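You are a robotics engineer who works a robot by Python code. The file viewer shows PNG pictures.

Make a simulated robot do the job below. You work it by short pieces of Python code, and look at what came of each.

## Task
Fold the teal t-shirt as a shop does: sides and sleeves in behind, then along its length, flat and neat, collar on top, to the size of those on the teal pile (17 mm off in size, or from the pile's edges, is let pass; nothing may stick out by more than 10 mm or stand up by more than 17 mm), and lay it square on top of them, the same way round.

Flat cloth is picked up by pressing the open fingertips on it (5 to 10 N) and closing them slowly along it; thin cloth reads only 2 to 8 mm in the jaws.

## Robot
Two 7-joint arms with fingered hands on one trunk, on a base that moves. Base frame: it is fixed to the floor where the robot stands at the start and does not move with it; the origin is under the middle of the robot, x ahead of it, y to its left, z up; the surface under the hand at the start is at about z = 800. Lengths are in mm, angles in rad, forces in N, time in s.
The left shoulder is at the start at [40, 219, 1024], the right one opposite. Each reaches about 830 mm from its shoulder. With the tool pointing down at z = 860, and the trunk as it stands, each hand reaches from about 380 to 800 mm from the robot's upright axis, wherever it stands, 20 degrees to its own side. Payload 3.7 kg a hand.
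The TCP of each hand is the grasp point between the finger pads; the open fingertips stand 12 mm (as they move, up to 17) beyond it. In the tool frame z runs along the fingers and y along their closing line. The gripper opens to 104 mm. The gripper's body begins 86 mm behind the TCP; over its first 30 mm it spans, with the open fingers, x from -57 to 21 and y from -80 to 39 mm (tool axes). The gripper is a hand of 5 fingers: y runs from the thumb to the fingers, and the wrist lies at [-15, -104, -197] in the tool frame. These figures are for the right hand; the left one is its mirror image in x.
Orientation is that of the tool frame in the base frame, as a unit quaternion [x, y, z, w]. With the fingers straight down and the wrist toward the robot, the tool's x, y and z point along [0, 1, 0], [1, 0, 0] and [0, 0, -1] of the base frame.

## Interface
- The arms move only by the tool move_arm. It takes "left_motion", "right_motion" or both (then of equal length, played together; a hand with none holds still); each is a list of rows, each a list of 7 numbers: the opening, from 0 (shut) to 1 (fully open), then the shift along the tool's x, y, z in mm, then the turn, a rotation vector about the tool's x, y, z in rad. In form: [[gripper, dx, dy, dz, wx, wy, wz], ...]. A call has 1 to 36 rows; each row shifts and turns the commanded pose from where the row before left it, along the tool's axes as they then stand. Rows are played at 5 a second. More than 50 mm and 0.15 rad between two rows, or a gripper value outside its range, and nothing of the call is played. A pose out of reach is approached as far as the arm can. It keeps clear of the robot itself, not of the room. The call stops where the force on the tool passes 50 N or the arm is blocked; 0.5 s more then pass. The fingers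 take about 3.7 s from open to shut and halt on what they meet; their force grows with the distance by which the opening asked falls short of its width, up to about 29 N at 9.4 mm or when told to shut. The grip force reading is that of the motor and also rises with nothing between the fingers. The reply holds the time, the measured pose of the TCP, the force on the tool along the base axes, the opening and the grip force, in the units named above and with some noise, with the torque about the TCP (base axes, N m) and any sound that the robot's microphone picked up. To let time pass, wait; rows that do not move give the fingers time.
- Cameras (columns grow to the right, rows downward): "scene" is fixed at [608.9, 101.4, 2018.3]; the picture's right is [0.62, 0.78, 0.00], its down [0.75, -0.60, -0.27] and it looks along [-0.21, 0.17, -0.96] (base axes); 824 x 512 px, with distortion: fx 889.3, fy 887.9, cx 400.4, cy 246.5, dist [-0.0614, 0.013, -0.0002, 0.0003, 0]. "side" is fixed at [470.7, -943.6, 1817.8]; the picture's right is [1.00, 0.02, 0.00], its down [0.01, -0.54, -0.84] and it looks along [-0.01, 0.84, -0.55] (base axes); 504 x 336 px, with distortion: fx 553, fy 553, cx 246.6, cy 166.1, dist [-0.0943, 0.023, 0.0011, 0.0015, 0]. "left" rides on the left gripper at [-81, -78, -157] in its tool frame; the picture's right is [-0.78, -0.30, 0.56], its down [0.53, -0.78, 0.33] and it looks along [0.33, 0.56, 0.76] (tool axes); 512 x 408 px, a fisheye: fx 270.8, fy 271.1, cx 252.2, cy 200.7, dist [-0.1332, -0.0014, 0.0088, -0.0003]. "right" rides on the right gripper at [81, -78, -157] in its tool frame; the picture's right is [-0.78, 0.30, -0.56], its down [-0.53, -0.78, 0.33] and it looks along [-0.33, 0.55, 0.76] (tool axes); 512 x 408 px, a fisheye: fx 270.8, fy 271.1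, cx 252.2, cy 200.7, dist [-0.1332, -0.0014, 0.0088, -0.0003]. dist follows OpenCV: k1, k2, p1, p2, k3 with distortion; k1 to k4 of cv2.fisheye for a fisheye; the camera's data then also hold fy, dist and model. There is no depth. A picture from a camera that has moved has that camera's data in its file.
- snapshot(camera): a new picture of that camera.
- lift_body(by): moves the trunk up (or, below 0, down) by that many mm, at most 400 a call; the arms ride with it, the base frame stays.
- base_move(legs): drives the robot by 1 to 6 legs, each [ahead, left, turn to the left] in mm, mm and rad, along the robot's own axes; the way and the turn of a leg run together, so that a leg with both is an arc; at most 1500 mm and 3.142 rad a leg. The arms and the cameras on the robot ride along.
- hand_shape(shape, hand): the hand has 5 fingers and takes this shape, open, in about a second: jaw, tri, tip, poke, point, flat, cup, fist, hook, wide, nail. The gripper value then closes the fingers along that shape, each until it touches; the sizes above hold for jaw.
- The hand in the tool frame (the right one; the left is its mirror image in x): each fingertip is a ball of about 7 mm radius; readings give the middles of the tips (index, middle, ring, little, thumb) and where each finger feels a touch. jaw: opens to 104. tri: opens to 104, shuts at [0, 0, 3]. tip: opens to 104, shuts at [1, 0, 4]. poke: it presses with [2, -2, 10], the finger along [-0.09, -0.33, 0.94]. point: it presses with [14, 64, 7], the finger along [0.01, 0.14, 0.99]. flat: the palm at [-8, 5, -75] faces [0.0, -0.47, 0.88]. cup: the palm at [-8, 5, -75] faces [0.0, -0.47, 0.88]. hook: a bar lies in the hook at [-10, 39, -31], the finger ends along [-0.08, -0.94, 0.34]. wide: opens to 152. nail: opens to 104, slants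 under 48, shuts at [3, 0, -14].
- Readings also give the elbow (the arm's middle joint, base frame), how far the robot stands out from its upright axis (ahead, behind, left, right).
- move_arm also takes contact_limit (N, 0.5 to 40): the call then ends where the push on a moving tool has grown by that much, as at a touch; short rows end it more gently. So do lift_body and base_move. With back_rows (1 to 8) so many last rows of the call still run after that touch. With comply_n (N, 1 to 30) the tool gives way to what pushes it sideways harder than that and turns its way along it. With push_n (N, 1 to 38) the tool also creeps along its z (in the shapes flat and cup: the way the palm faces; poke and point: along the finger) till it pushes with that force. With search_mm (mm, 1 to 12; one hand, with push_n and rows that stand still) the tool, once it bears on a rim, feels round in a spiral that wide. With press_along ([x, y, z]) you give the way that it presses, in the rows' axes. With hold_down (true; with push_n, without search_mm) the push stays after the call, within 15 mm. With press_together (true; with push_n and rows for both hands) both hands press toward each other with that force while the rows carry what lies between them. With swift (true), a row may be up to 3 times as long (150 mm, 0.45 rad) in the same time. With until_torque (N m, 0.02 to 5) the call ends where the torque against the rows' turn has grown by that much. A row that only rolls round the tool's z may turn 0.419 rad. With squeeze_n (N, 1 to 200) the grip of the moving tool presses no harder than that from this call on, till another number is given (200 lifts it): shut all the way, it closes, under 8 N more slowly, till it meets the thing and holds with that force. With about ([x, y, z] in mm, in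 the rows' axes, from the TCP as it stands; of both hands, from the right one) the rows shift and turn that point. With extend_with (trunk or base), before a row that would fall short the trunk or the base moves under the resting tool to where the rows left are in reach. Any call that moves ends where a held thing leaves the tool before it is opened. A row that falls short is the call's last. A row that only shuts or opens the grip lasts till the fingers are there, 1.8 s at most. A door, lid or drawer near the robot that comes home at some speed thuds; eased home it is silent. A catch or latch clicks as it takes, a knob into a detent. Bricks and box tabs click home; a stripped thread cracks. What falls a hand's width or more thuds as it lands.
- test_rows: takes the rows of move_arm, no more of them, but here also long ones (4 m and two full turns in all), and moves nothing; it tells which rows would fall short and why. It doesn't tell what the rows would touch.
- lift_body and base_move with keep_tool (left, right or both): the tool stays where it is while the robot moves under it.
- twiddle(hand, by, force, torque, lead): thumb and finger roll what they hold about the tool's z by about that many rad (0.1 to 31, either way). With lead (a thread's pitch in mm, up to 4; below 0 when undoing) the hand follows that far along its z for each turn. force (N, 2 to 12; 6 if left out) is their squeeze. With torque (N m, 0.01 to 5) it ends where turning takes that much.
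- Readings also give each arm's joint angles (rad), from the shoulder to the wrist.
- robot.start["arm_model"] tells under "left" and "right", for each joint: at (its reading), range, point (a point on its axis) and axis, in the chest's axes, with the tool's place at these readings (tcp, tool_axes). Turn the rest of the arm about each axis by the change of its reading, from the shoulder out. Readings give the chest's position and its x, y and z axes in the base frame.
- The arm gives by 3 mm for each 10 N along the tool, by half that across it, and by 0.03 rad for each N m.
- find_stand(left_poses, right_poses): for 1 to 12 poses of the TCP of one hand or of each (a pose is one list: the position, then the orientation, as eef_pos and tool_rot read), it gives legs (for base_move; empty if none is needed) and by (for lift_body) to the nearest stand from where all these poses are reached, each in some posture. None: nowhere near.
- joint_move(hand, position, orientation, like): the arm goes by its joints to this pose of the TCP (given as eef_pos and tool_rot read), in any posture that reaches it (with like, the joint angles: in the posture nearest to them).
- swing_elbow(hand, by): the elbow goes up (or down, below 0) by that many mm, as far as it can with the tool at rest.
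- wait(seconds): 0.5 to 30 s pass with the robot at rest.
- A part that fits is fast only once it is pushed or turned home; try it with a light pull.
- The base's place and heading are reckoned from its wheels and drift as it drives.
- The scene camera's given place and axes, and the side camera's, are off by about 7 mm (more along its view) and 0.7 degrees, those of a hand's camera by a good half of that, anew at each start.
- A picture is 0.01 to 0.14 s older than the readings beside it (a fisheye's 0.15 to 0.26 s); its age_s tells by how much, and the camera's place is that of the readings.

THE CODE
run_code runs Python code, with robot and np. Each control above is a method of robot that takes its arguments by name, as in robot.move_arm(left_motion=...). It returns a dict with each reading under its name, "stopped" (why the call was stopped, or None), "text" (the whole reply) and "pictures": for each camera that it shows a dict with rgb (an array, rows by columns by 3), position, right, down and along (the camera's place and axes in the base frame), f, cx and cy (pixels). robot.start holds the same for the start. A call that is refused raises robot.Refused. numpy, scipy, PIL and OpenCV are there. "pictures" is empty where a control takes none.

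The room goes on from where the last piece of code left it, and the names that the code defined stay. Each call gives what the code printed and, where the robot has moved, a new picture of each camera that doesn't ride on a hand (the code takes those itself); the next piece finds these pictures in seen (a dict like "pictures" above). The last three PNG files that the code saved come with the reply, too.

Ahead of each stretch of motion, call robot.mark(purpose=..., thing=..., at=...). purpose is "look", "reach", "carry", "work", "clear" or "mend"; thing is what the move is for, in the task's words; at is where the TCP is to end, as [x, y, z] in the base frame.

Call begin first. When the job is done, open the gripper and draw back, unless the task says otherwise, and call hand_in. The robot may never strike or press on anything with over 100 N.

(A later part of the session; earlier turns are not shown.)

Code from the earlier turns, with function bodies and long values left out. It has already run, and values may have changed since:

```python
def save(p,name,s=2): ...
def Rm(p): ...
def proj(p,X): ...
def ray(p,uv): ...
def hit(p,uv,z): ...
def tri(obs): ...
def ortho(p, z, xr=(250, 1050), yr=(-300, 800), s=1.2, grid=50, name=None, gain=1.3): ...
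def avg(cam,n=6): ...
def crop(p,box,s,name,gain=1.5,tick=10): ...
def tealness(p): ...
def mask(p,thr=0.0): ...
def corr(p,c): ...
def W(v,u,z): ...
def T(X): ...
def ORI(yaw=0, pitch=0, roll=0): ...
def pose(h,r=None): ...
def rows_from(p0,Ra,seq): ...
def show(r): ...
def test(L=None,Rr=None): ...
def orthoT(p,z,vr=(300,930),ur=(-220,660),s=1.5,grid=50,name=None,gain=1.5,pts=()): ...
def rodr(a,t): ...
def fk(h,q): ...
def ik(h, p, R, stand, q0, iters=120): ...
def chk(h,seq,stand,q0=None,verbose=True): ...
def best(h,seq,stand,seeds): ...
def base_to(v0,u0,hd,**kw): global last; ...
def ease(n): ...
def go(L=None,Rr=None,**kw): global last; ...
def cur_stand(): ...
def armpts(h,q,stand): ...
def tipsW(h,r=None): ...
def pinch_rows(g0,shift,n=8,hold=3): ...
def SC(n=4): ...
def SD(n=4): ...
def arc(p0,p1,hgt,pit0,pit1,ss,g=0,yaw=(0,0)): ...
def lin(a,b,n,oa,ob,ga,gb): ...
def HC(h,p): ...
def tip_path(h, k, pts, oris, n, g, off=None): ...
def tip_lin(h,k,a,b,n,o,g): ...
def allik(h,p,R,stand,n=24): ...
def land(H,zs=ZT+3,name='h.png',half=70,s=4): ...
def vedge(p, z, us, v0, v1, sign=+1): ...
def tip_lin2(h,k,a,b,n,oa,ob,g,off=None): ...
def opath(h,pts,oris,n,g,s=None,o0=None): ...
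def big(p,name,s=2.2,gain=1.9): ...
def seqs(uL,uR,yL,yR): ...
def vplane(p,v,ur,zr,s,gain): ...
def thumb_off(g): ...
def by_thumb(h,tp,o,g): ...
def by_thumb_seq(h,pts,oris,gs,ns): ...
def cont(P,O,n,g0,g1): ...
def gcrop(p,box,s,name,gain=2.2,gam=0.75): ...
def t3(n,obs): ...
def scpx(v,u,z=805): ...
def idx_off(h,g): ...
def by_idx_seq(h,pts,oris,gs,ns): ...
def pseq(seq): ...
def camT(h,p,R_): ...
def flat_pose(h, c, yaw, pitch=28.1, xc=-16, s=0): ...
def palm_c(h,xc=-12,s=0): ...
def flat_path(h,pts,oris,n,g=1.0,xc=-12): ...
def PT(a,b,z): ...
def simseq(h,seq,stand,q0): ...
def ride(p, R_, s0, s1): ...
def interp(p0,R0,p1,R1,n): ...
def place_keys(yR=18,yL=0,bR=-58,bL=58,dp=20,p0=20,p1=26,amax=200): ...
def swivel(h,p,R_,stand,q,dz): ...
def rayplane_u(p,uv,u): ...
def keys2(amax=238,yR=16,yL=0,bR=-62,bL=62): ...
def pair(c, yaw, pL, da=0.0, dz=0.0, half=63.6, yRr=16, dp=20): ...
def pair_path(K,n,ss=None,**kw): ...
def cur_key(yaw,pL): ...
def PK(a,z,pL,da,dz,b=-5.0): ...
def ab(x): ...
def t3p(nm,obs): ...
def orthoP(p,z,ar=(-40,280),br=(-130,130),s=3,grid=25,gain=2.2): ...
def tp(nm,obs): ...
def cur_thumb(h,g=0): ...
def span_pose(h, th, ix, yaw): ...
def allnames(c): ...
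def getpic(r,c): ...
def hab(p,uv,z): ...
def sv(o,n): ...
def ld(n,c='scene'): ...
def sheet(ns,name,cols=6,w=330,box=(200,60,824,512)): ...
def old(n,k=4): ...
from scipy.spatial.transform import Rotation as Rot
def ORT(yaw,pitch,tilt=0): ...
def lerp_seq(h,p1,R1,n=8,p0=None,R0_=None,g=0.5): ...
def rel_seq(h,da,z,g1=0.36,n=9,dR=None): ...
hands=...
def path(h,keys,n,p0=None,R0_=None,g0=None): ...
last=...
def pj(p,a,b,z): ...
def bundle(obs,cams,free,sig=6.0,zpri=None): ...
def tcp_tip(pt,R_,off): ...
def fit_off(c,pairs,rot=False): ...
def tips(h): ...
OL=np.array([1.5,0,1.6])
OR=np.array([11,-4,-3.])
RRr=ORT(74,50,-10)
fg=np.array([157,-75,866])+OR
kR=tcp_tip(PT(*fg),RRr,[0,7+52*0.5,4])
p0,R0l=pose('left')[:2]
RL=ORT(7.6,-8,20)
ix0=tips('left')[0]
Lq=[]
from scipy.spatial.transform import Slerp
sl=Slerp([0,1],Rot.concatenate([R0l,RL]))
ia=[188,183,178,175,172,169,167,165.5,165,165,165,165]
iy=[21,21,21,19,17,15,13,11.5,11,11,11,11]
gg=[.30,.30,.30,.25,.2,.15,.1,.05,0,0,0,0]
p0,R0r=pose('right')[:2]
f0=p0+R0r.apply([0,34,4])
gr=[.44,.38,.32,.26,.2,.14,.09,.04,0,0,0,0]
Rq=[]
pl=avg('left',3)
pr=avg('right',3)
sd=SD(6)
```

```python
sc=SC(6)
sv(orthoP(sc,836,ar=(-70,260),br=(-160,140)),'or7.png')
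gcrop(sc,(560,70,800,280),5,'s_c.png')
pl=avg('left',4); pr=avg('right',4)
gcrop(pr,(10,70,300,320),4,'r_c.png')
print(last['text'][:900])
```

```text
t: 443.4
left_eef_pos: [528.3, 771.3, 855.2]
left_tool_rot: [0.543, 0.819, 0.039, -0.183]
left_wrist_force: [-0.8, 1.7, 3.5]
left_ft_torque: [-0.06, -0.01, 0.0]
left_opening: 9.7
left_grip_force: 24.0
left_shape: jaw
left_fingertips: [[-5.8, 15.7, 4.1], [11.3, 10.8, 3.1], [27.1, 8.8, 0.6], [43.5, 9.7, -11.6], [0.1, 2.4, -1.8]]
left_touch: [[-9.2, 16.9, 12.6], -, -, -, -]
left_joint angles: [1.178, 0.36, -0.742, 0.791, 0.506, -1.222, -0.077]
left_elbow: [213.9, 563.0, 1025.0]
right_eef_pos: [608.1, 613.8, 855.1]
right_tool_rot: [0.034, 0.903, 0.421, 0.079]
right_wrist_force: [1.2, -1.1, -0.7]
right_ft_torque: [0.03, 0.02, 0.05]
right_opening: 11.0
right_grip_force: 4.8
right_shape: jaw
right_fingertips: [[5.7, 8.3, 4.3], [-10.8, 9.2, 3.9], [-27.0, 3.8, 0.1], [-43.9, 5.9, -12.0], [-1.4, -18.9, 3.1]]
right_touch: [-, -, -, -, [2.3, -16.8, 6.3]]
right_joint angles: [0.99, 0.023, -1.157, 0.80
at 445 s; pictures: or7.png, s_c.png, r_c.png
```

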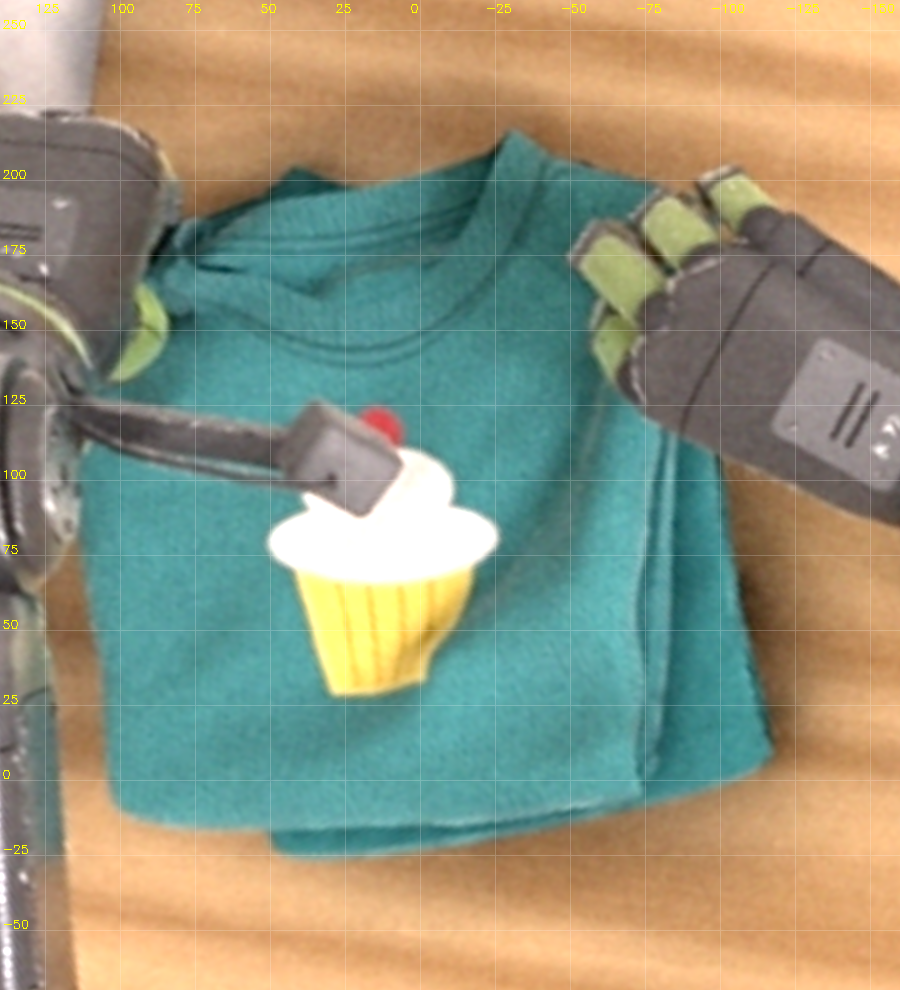

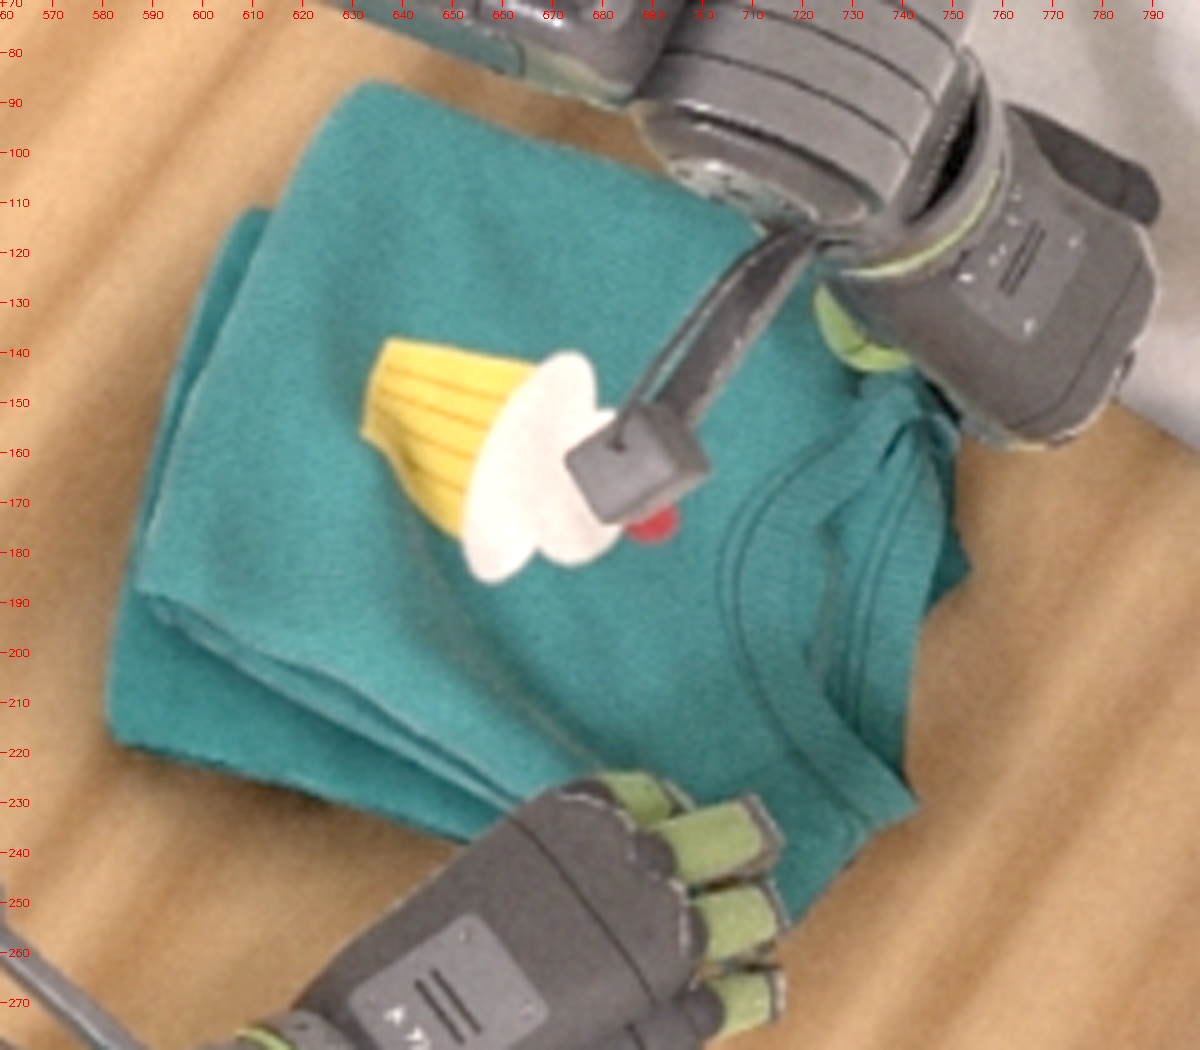

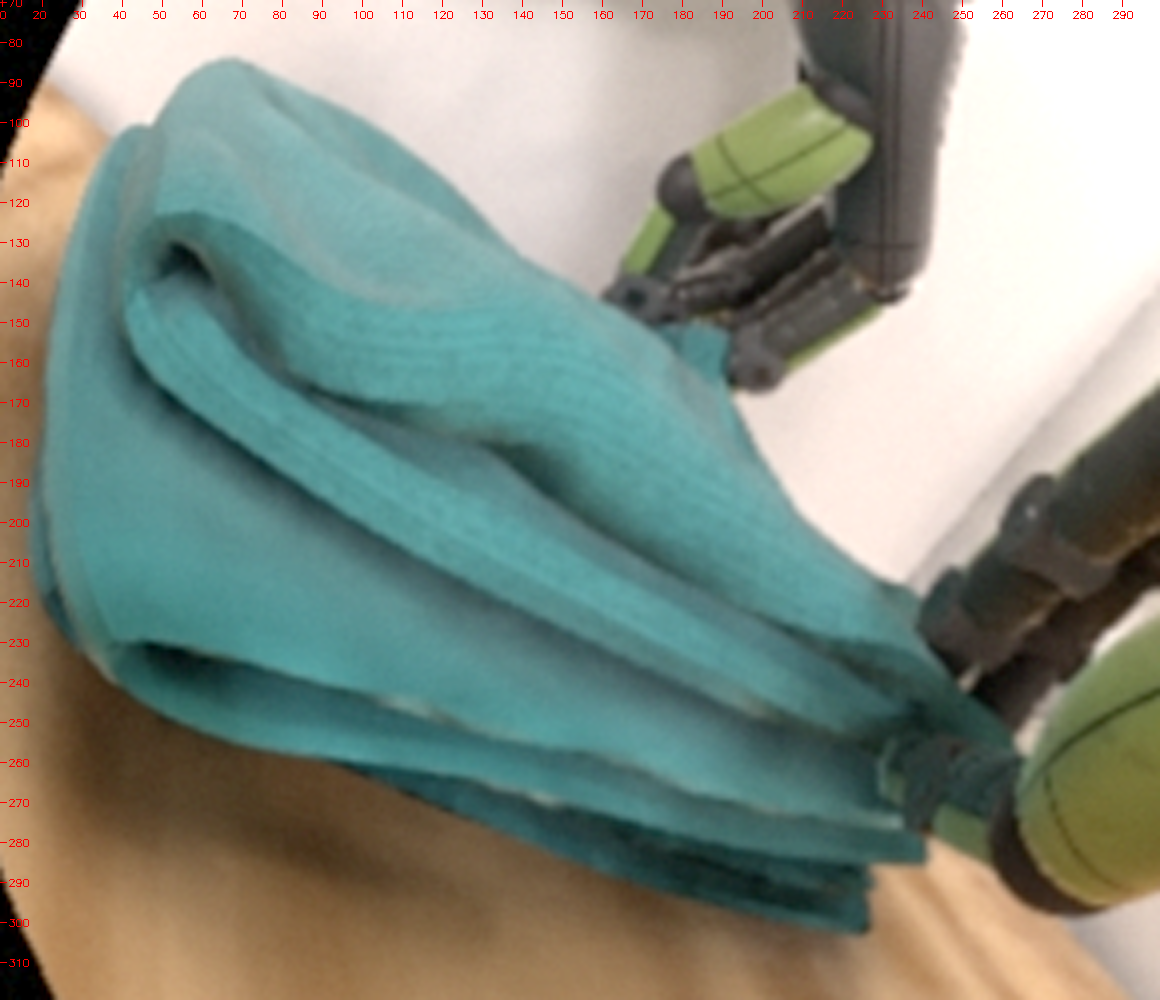

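```python
pl0,Rl0=pose('left')[:2]; pr0_,Rr0=pose('right')[:2]
Lq=[(pl0+np.array([0,0,z]),Rl0,0.0) for z in (3,6,9,12,12,12)]
Rq=[(pr0_+np.array([0,0,z]),Rr0,0.0) for z in (2,4,5,6,6,6)]
robot.mark(purpose='mend',thing='teal t-shirt',at=[float(x) for x in Lq[-1][0]])
r=go(Lq,Rq,squeeze_n=24)
print(tips('left')-OL); print(tips('right')-OR)
print([l for l in last['text'].split('\n') if 'touch' in l or 'fingertips' in l])
pl=avg('left',4); pr=avg('right',4)
hands('hands_e.png')
sd=SD(6); gcrop(sd,(225,100,315,180),11,'d_c.png')
gcrop(pr,(130,110,310,310),5,'r_c.png')
```

```text
left vuz [724.9 590.2 867.1] F [0.2, 0.3, 0.2] open 6.4 grip 10.9 elbow [ 366.  481. 1030.] q [1.192, 0.363, -0.738, 0.806, 0.51, -1.248, -0.079]
right vuz [755.8 418.1 861.5] F [0.2, 0.8, -0.3] open 0.0 grip 10.8 elbow [514. -28. 961.] q [0.997, 0.033, -1.164, 0.833, -0.007, 0.147, 0.785]
t 446.2 stopped None base [129.1, 115.9, 0.596] chest [126.9, 121.0, 1126.6]
[[166.3  80.9 857.9]
 [164.7  96.2 865. ]
 [160.9 109.6 874.8]
 [166.1 120.2 889.4]
 [154.9  84.  865.3]]
[[ 149.3  -76.8  864.4]
 [ 166.2  -86.4  865.7]
 [ 176.8  -98.9  867.1]
 [ 184.  -115.3  878.6]
 [ 150.   -92.8  851.9]]
['left_fingertips: [[-5.4, 13.3, 4.2], [11.3, 10.8, 3.1], [27.1, 5.8, -0.9], [42.3, 9.0, -11.5], [-0.4, 1.0, -0.1]]', 'right_fingertips: [[7.4, 4.7, 4.6], [-12.0, 4.4, 5.6], [-27.6, 0.9, 1.8], [-43.5, 1.8, -12.3], [0.0, -14.1, 2.9]]']
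at 446 s; pictures: scene, side, hands_e.png, d_c.png, r_c.png
```

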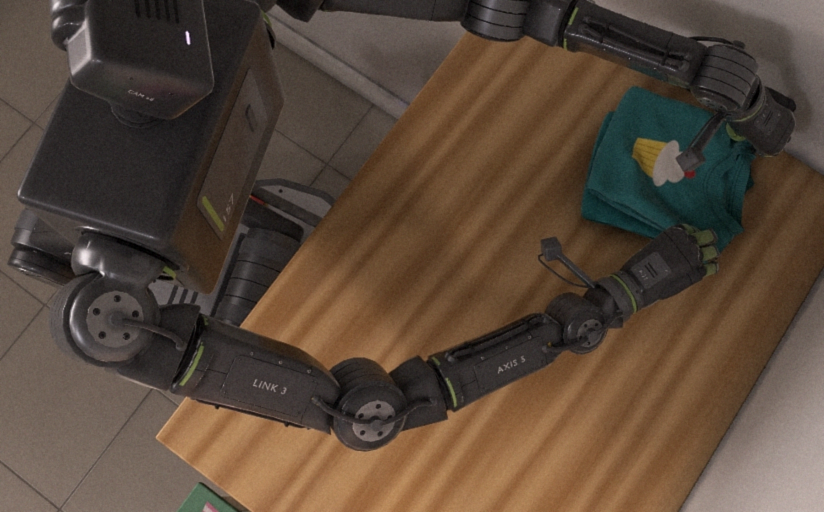

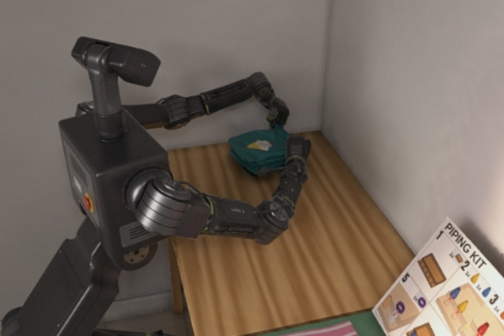

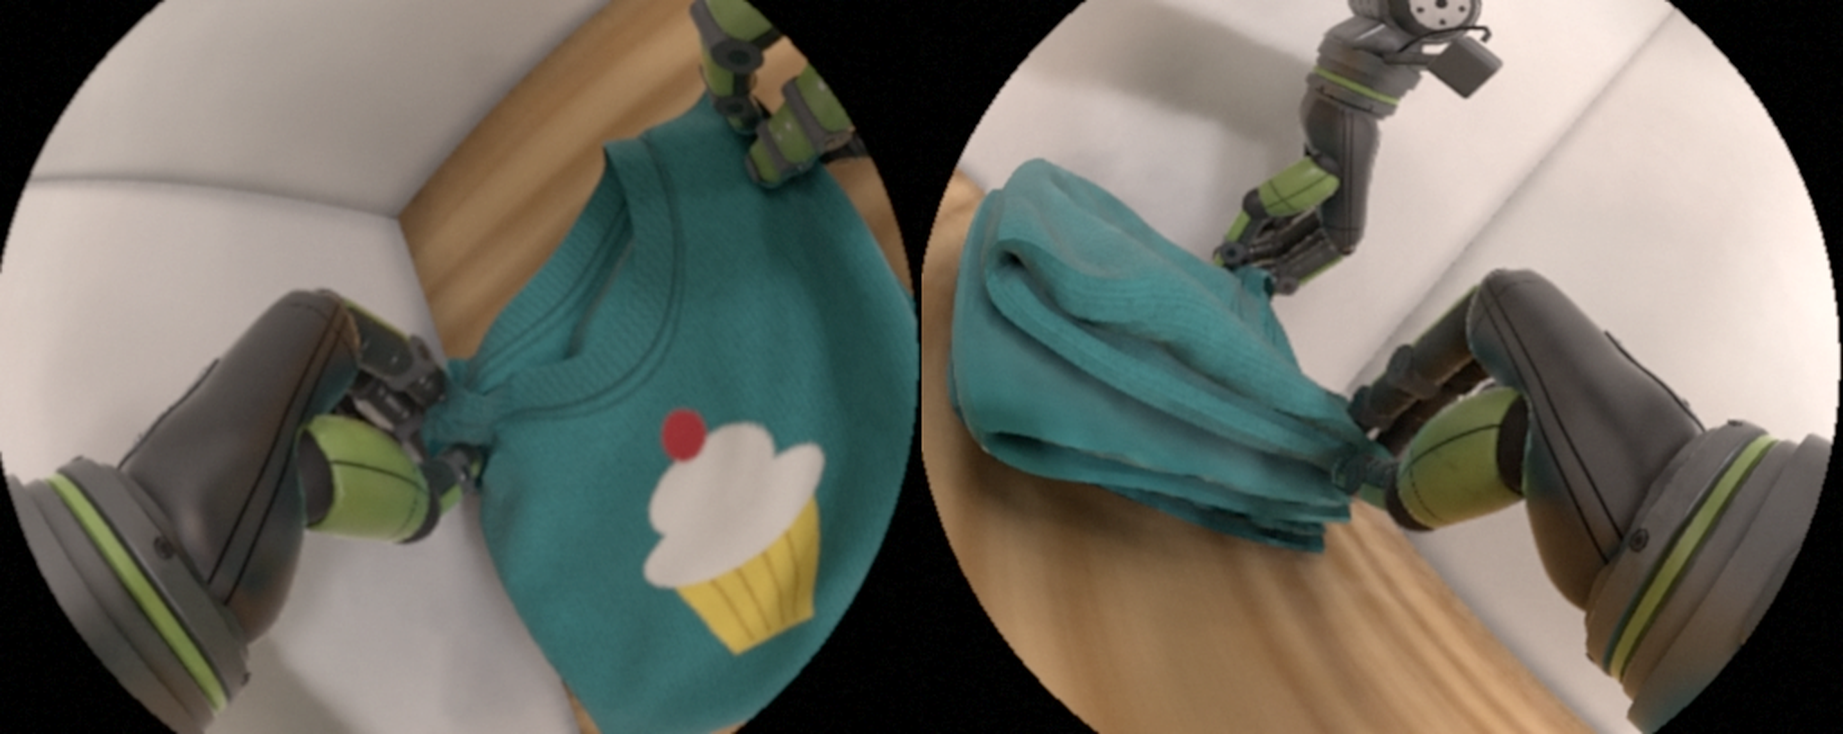

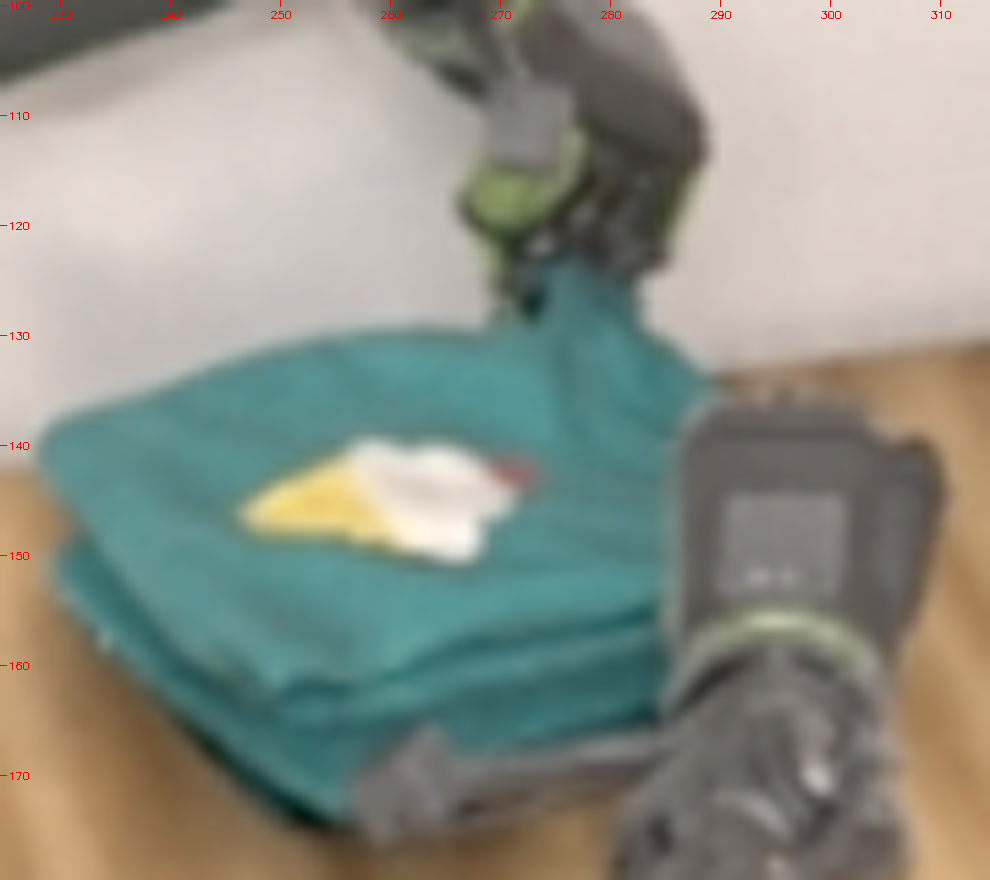

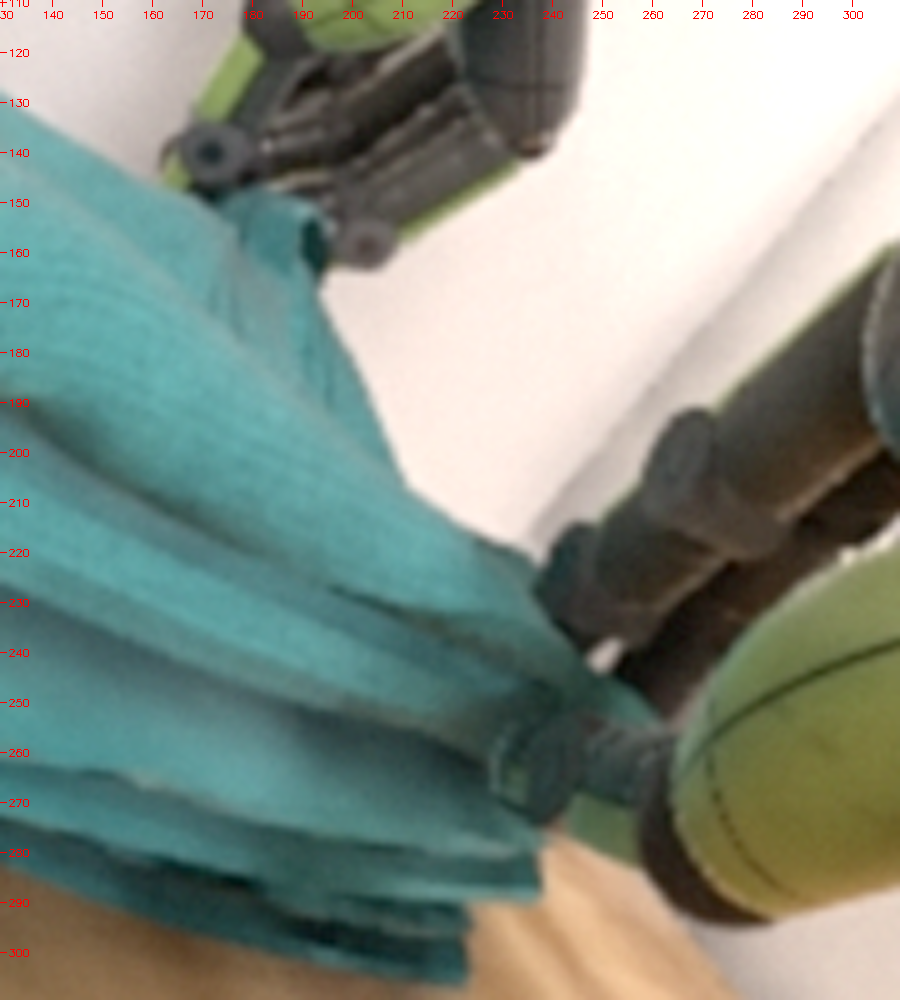

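```python
def shift_seq(h,d,n,g=0.0,R1=None):
    p0,Rr0=pose(h)[:2]; q=ab(T(p0)); p1=W(*PT(q[0]+d[0],q[1]+d[1],q[2]+d[2])); p00=W(*PT(*q)); dv=np.zeros(3) if R1 is None else (Rr0.inv()*R1).as_rotvec()
    ss=np.linspace(0,1,n+1)[1:]; ss=0.5*ss+0.5*(1-np.cos(np.pi*ss))/2
    return [(p0+(p1-p00)*s,Rr0*Rot.from_rotvec(dv*s),g) for s in ss]
Lq=shift_seq('left',(2,-28,0),9); Rq=shift_seq('right',(0,22,-1),9)
robot.mark(purpose='mend',thing='teal t-shirt',at=[float(x) for x in Lq[-1][0]])
r=go(Lq,Rq)
print(tips('left')-OL); print(tips('right')-OR)
pl=avg('left',4); pr=avg('right',4); sc=SC(4)
hands('hands_e.png')
sd=SD(6); gcrop(sd,(225,100,315,180),11,'d_c.png')
sv(orthoP(sc,852,ar=(-70,260),br=(-160,140)),'or7.png')
```

```text
left vuz [729.6 562.8 866.7] F [0.3, 0.2, 0.4] open 6.4 grip 10.8 elbow [ 368.  473. 1024.] q [1.178, 0.335, -0.749, 0.857, 0.482, -1.285, -0.019]
right vuz [753.1 439.2 860.4] F [0.4, -0.1, 0.7] open 0.0 grip 10.7 elbow [510.  -3. 971.] q [1.031, -0.045, -1.208, 0.716, 0.183, 0.182, 0.627]
t 448.4 stopped None base [129.1, 115.9, 0.596] chest [126.9, 120.8, 1126.7]
[[167.4  53.  857.6]
 [165.8  68.3 864.6]
 [162.   81.7 874.4]
 [167.2  92.4 889. ]
 [156.   56.2 864.9]]
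[[149.5 -55.5 863.3]
 [166.4 -65.1 864.6]
 [176.9 -77.6 866. ]
 [184.2 -94.  877.5]
 [150.2 -71.5 850.8]]
at 449 s; pictures: scene, side, hands_e.png, d_c.png, or7.png
```

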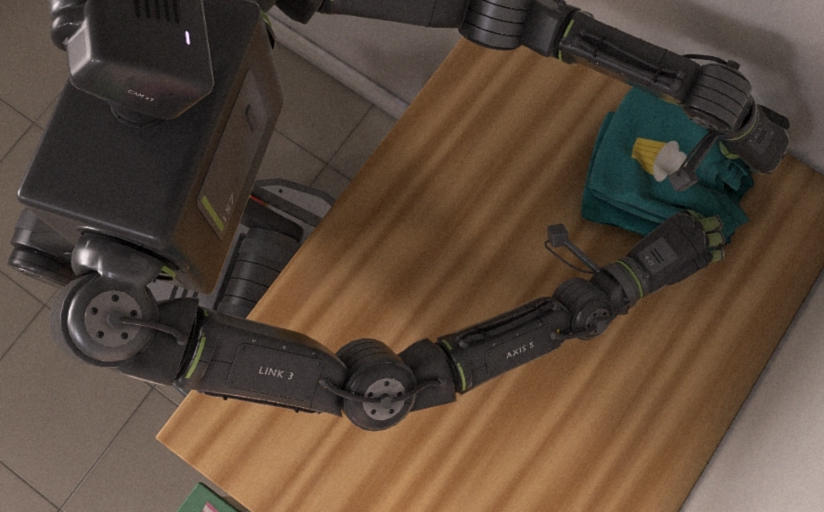

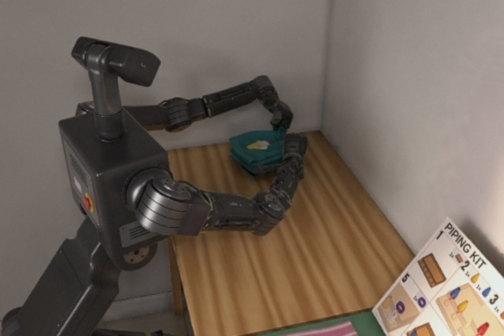

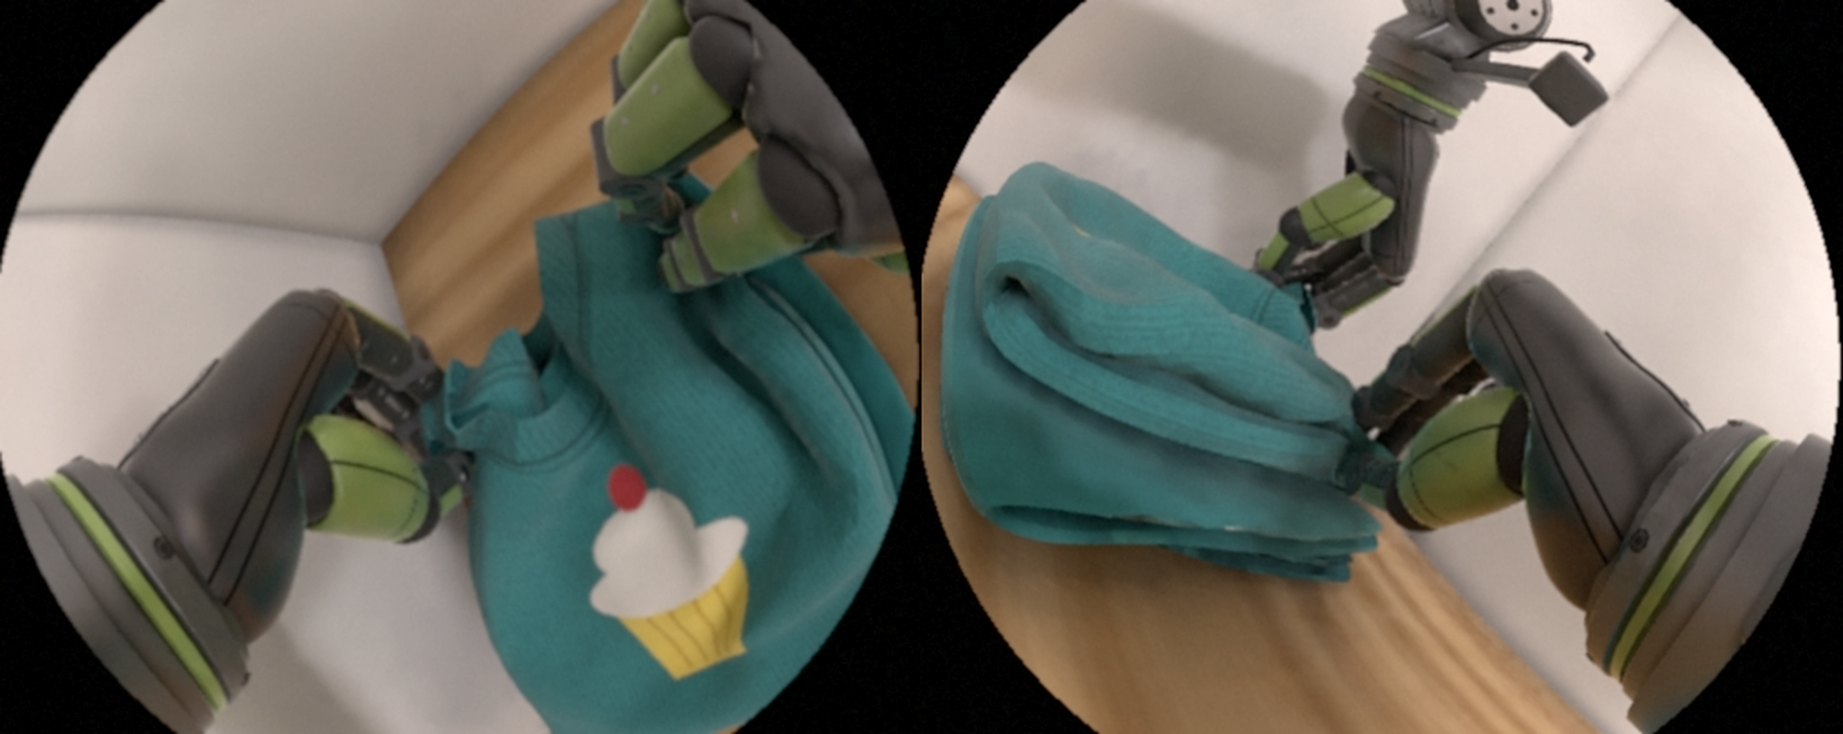

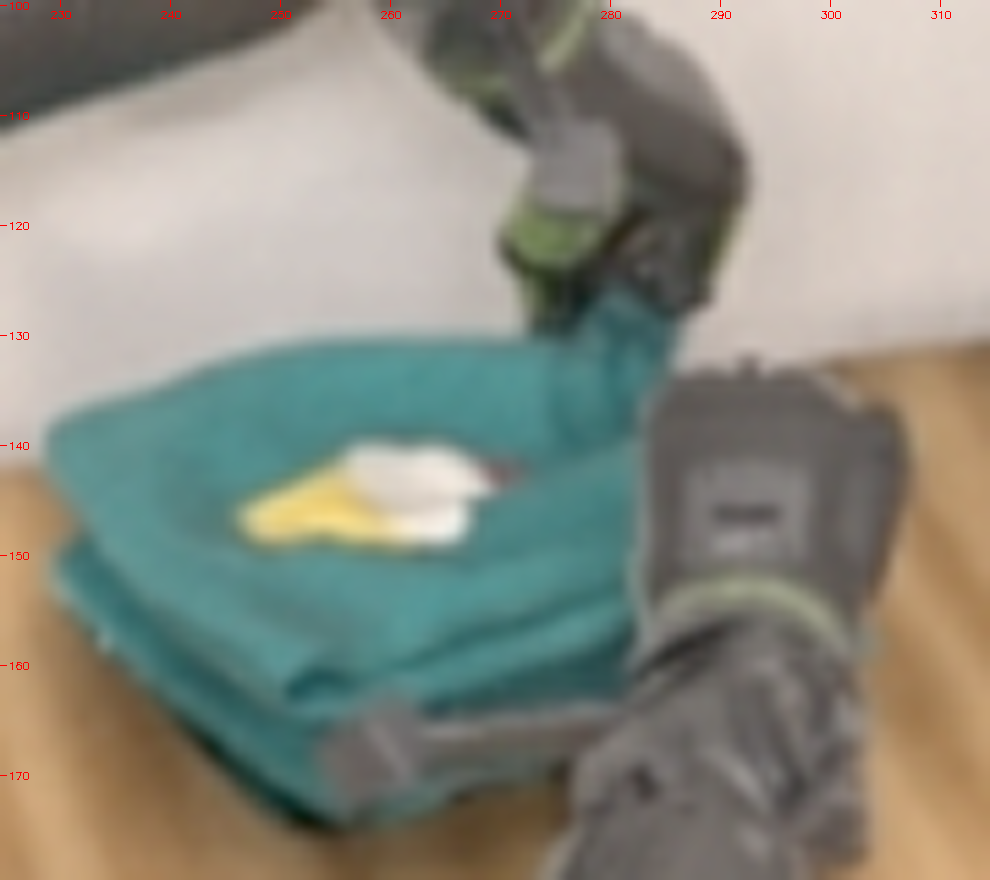

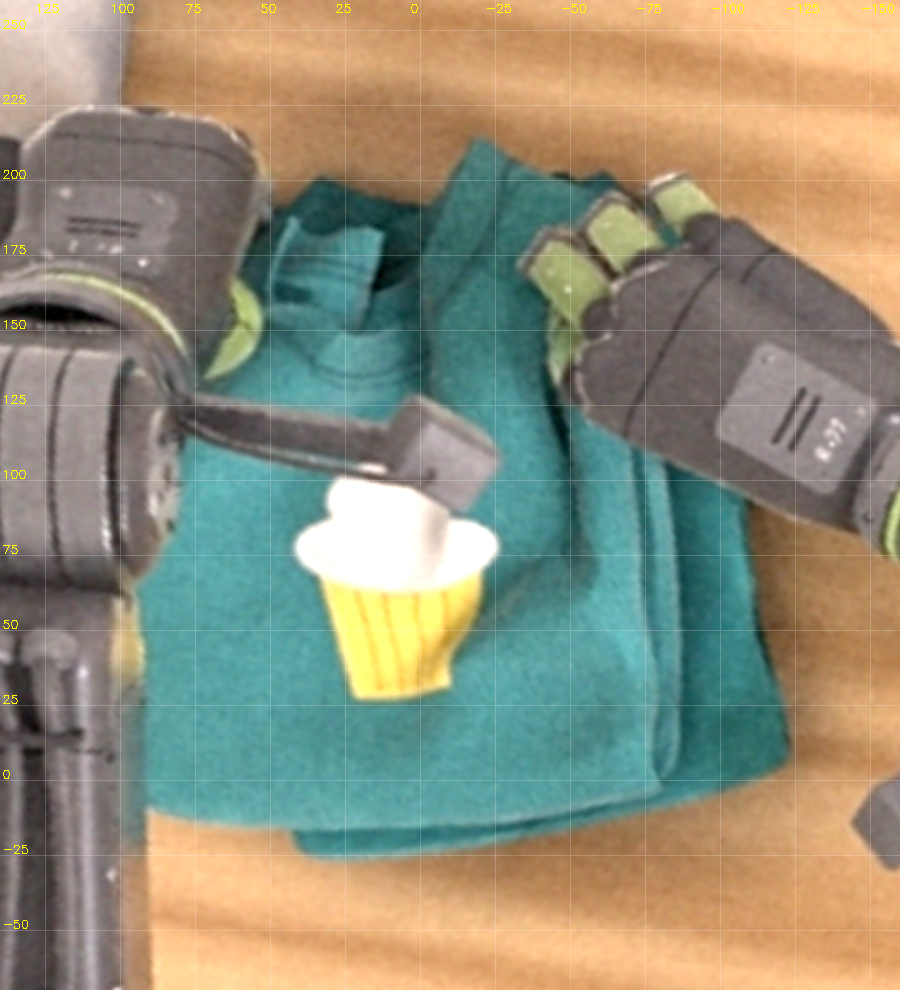

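```python
pl0,Rl0=pose('left')[:2]; pr0_,Rr0=pose('right')[:2]
thL=pl0+Rl0.apply([0,-4,2]); thR=pr0_+Rr0.apply([0,-14,3])
eA=W(*PT(1,0,0))-W(*PT(0,0,0)); eB=W(*PT(0,1,0))-W(*PT(0,0,0)); eZ=np.array([0,0,1.])
Lq=[];Rq=[]
gs=[.06,.12,.18,.24,.30,.36,.42,.45,.45,.45,.45,.45]
for i,g in enumerate(gs):
    up=[0,0,0,0,1,2,4,8,15,24,32,36][i]
    Lq.append((thL+eZ*up-Rl0.apply([0,-4-52*g,2]),Rl0,g))
    gr=min(g,0.36); out_=[0,0,0,2,6,12,20,29,38,46,52,55][i]; dz=[0,0,0,-1,-2,-3,-3,-3,-3,-2,0,2][i]
    Rq.append((thR-eB*out_+eZ*dz-Rr0.apply([0,min(-14,-8-52*gr),3]),Rr0,gr))
robot.mark(purpose='clear',thing='teal t-shirt',at=[float(x) for x in Lq[-1][0]])
r=go(Lq,Rq)
print(tips('left')-OL); print(tips('right')-OR)
pl=avg('left',4); pr=avg('right',4); sc=SC(4)
hands('hands_e.png')
sd=SD(6); gcrop(sd,(225,100,315,180),11,'d_c.png')
sv(orthoP(sc,852,ar=(-70,260),br=(-160,140)),'or7.png')
```

```text
left vuz [753.1 565.9 899.6] F [0.1, 0.2, 0.1] open 46.4 grip 0.1 elbow [ 394.  453. 1061.] q [1.309, 0.248, -0.742, 0.637, 0.485, -1.248, -0.094]
right vuz [762.4 393.  872.6] F [0.2, 0.5, -0.2] open 36.3 grip 0.1 elbow [526. -58. 968.] q [1.025, 0.136, -1.232, 0.951, 0.199, 0.115, 0.668]
t 451.9 stopped None base [129.1, 115.9, 0.596] chest [127.3, 120.6, 1126.7]
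[[207.6  52.9 888. ]
 [209.5  68.7 893.3]
 [209.4  82.2 902.4]
 [214.5  93.  919.3]
 [147.7  57.1 899.4]]
[[ 158.   -91.6  892. ]
 [ 173.4 -100.8  894.5]
 [ 184.5 -110.9  897.7]
 [ 194.2 -124.9  908.6]
 [ 149.8 -125.4  854. ]]
at 452 s; pictures: scene, side, hands_e.png, d_c.png, or7.png
```

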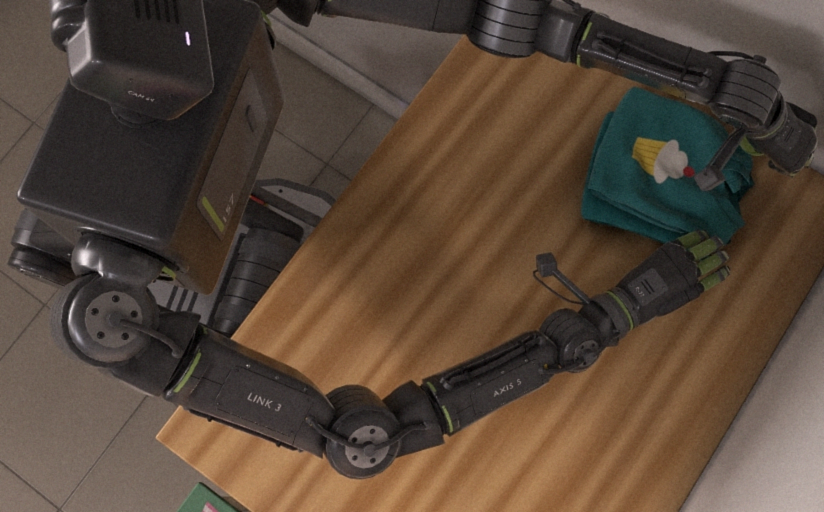

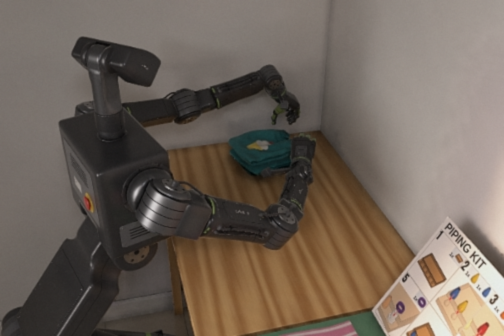

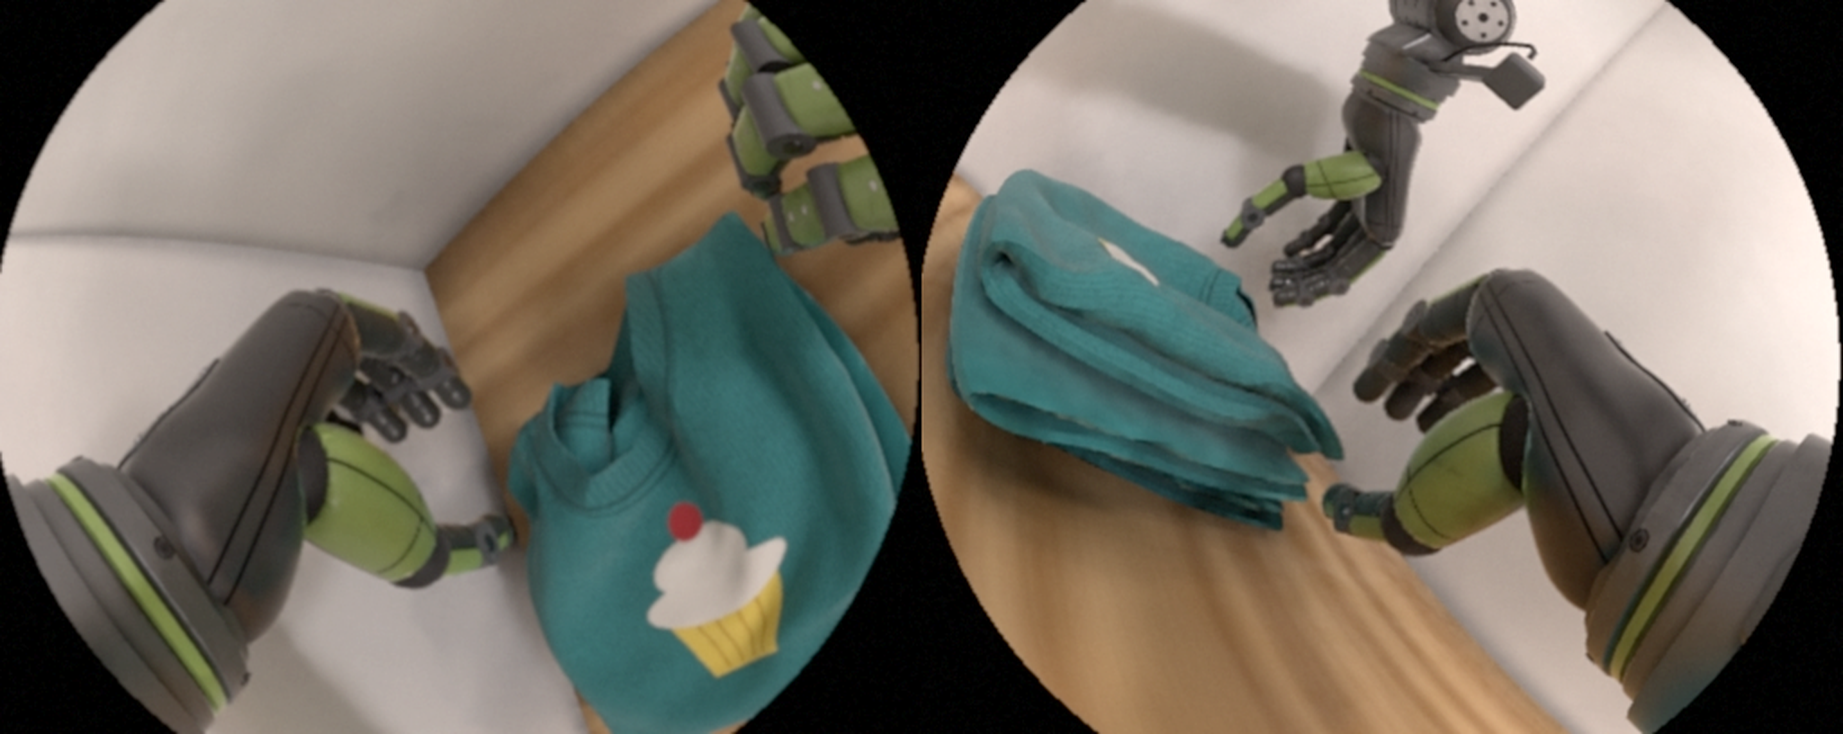

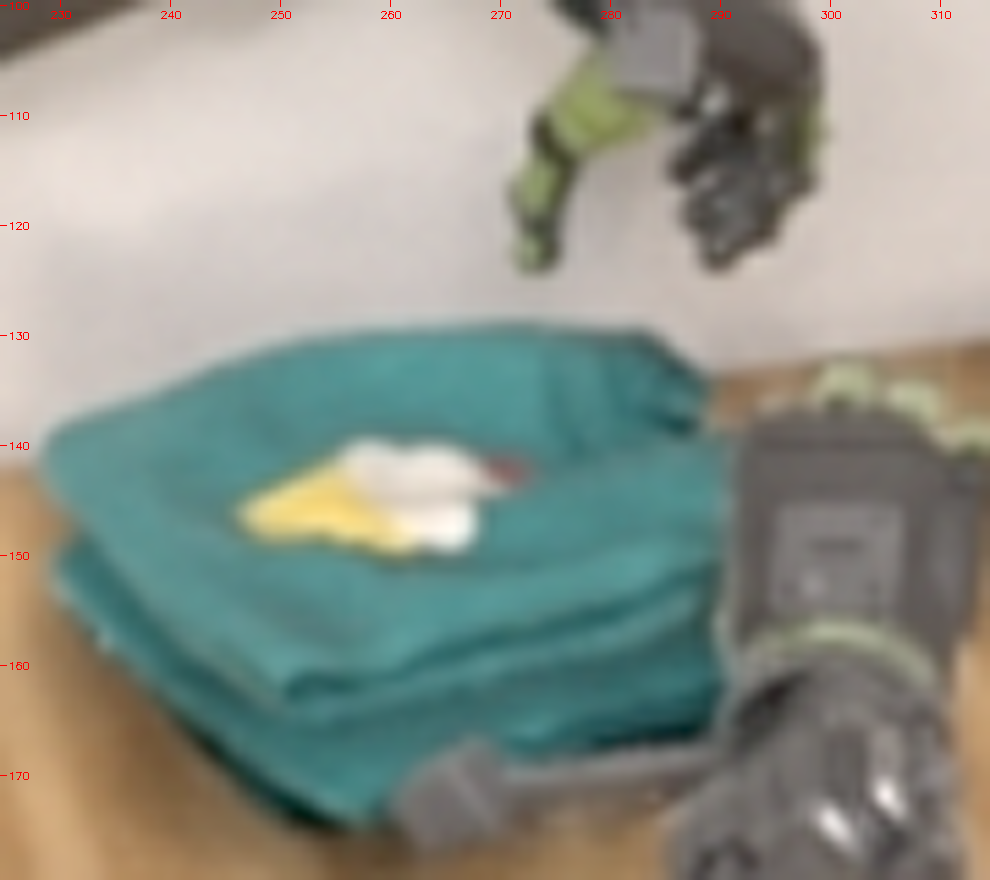

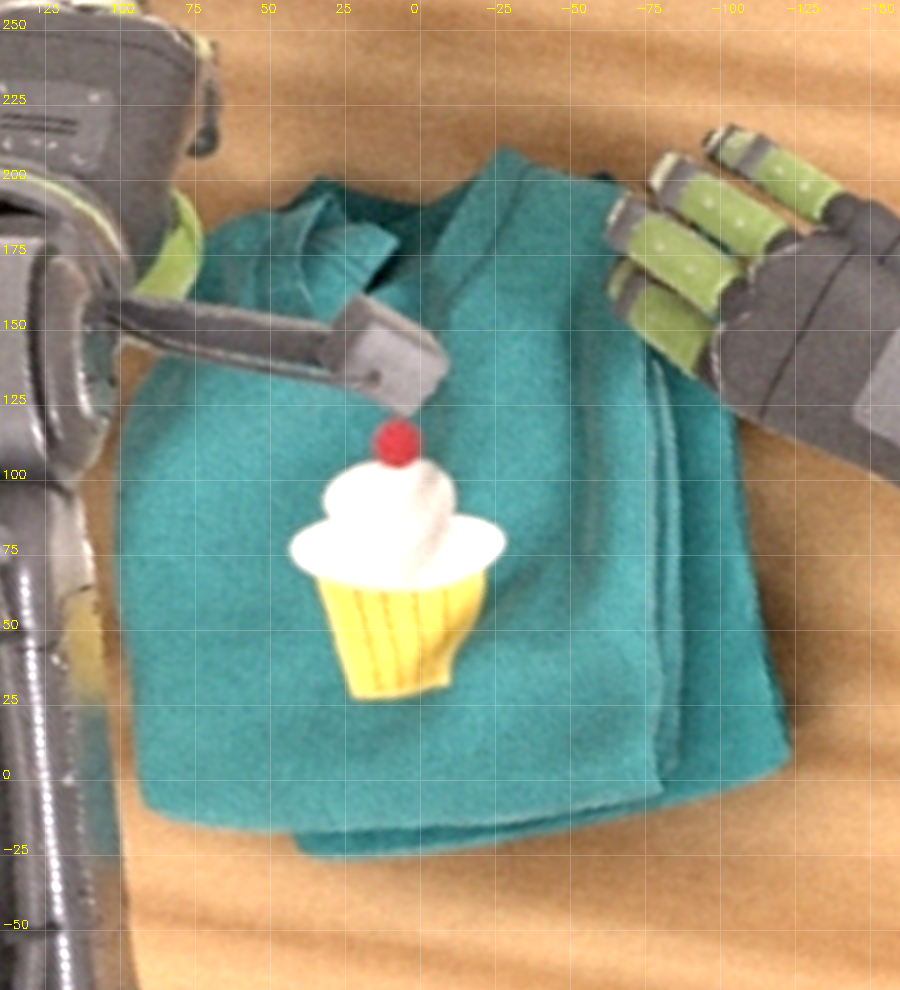

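```python
cl=HC('left',pl); cr=HC('right',pr)
gcrop(pl,(270,100,512,408),4,'l_c.png')
gcrop(pr,(10,80,260,305),5,'r_c.png')
gcrop(sc,(570,70,790,270),5,'s_c.png')
```

```text
at 452 s; pictures: l_c.png, r_c.png, s_c.png
```

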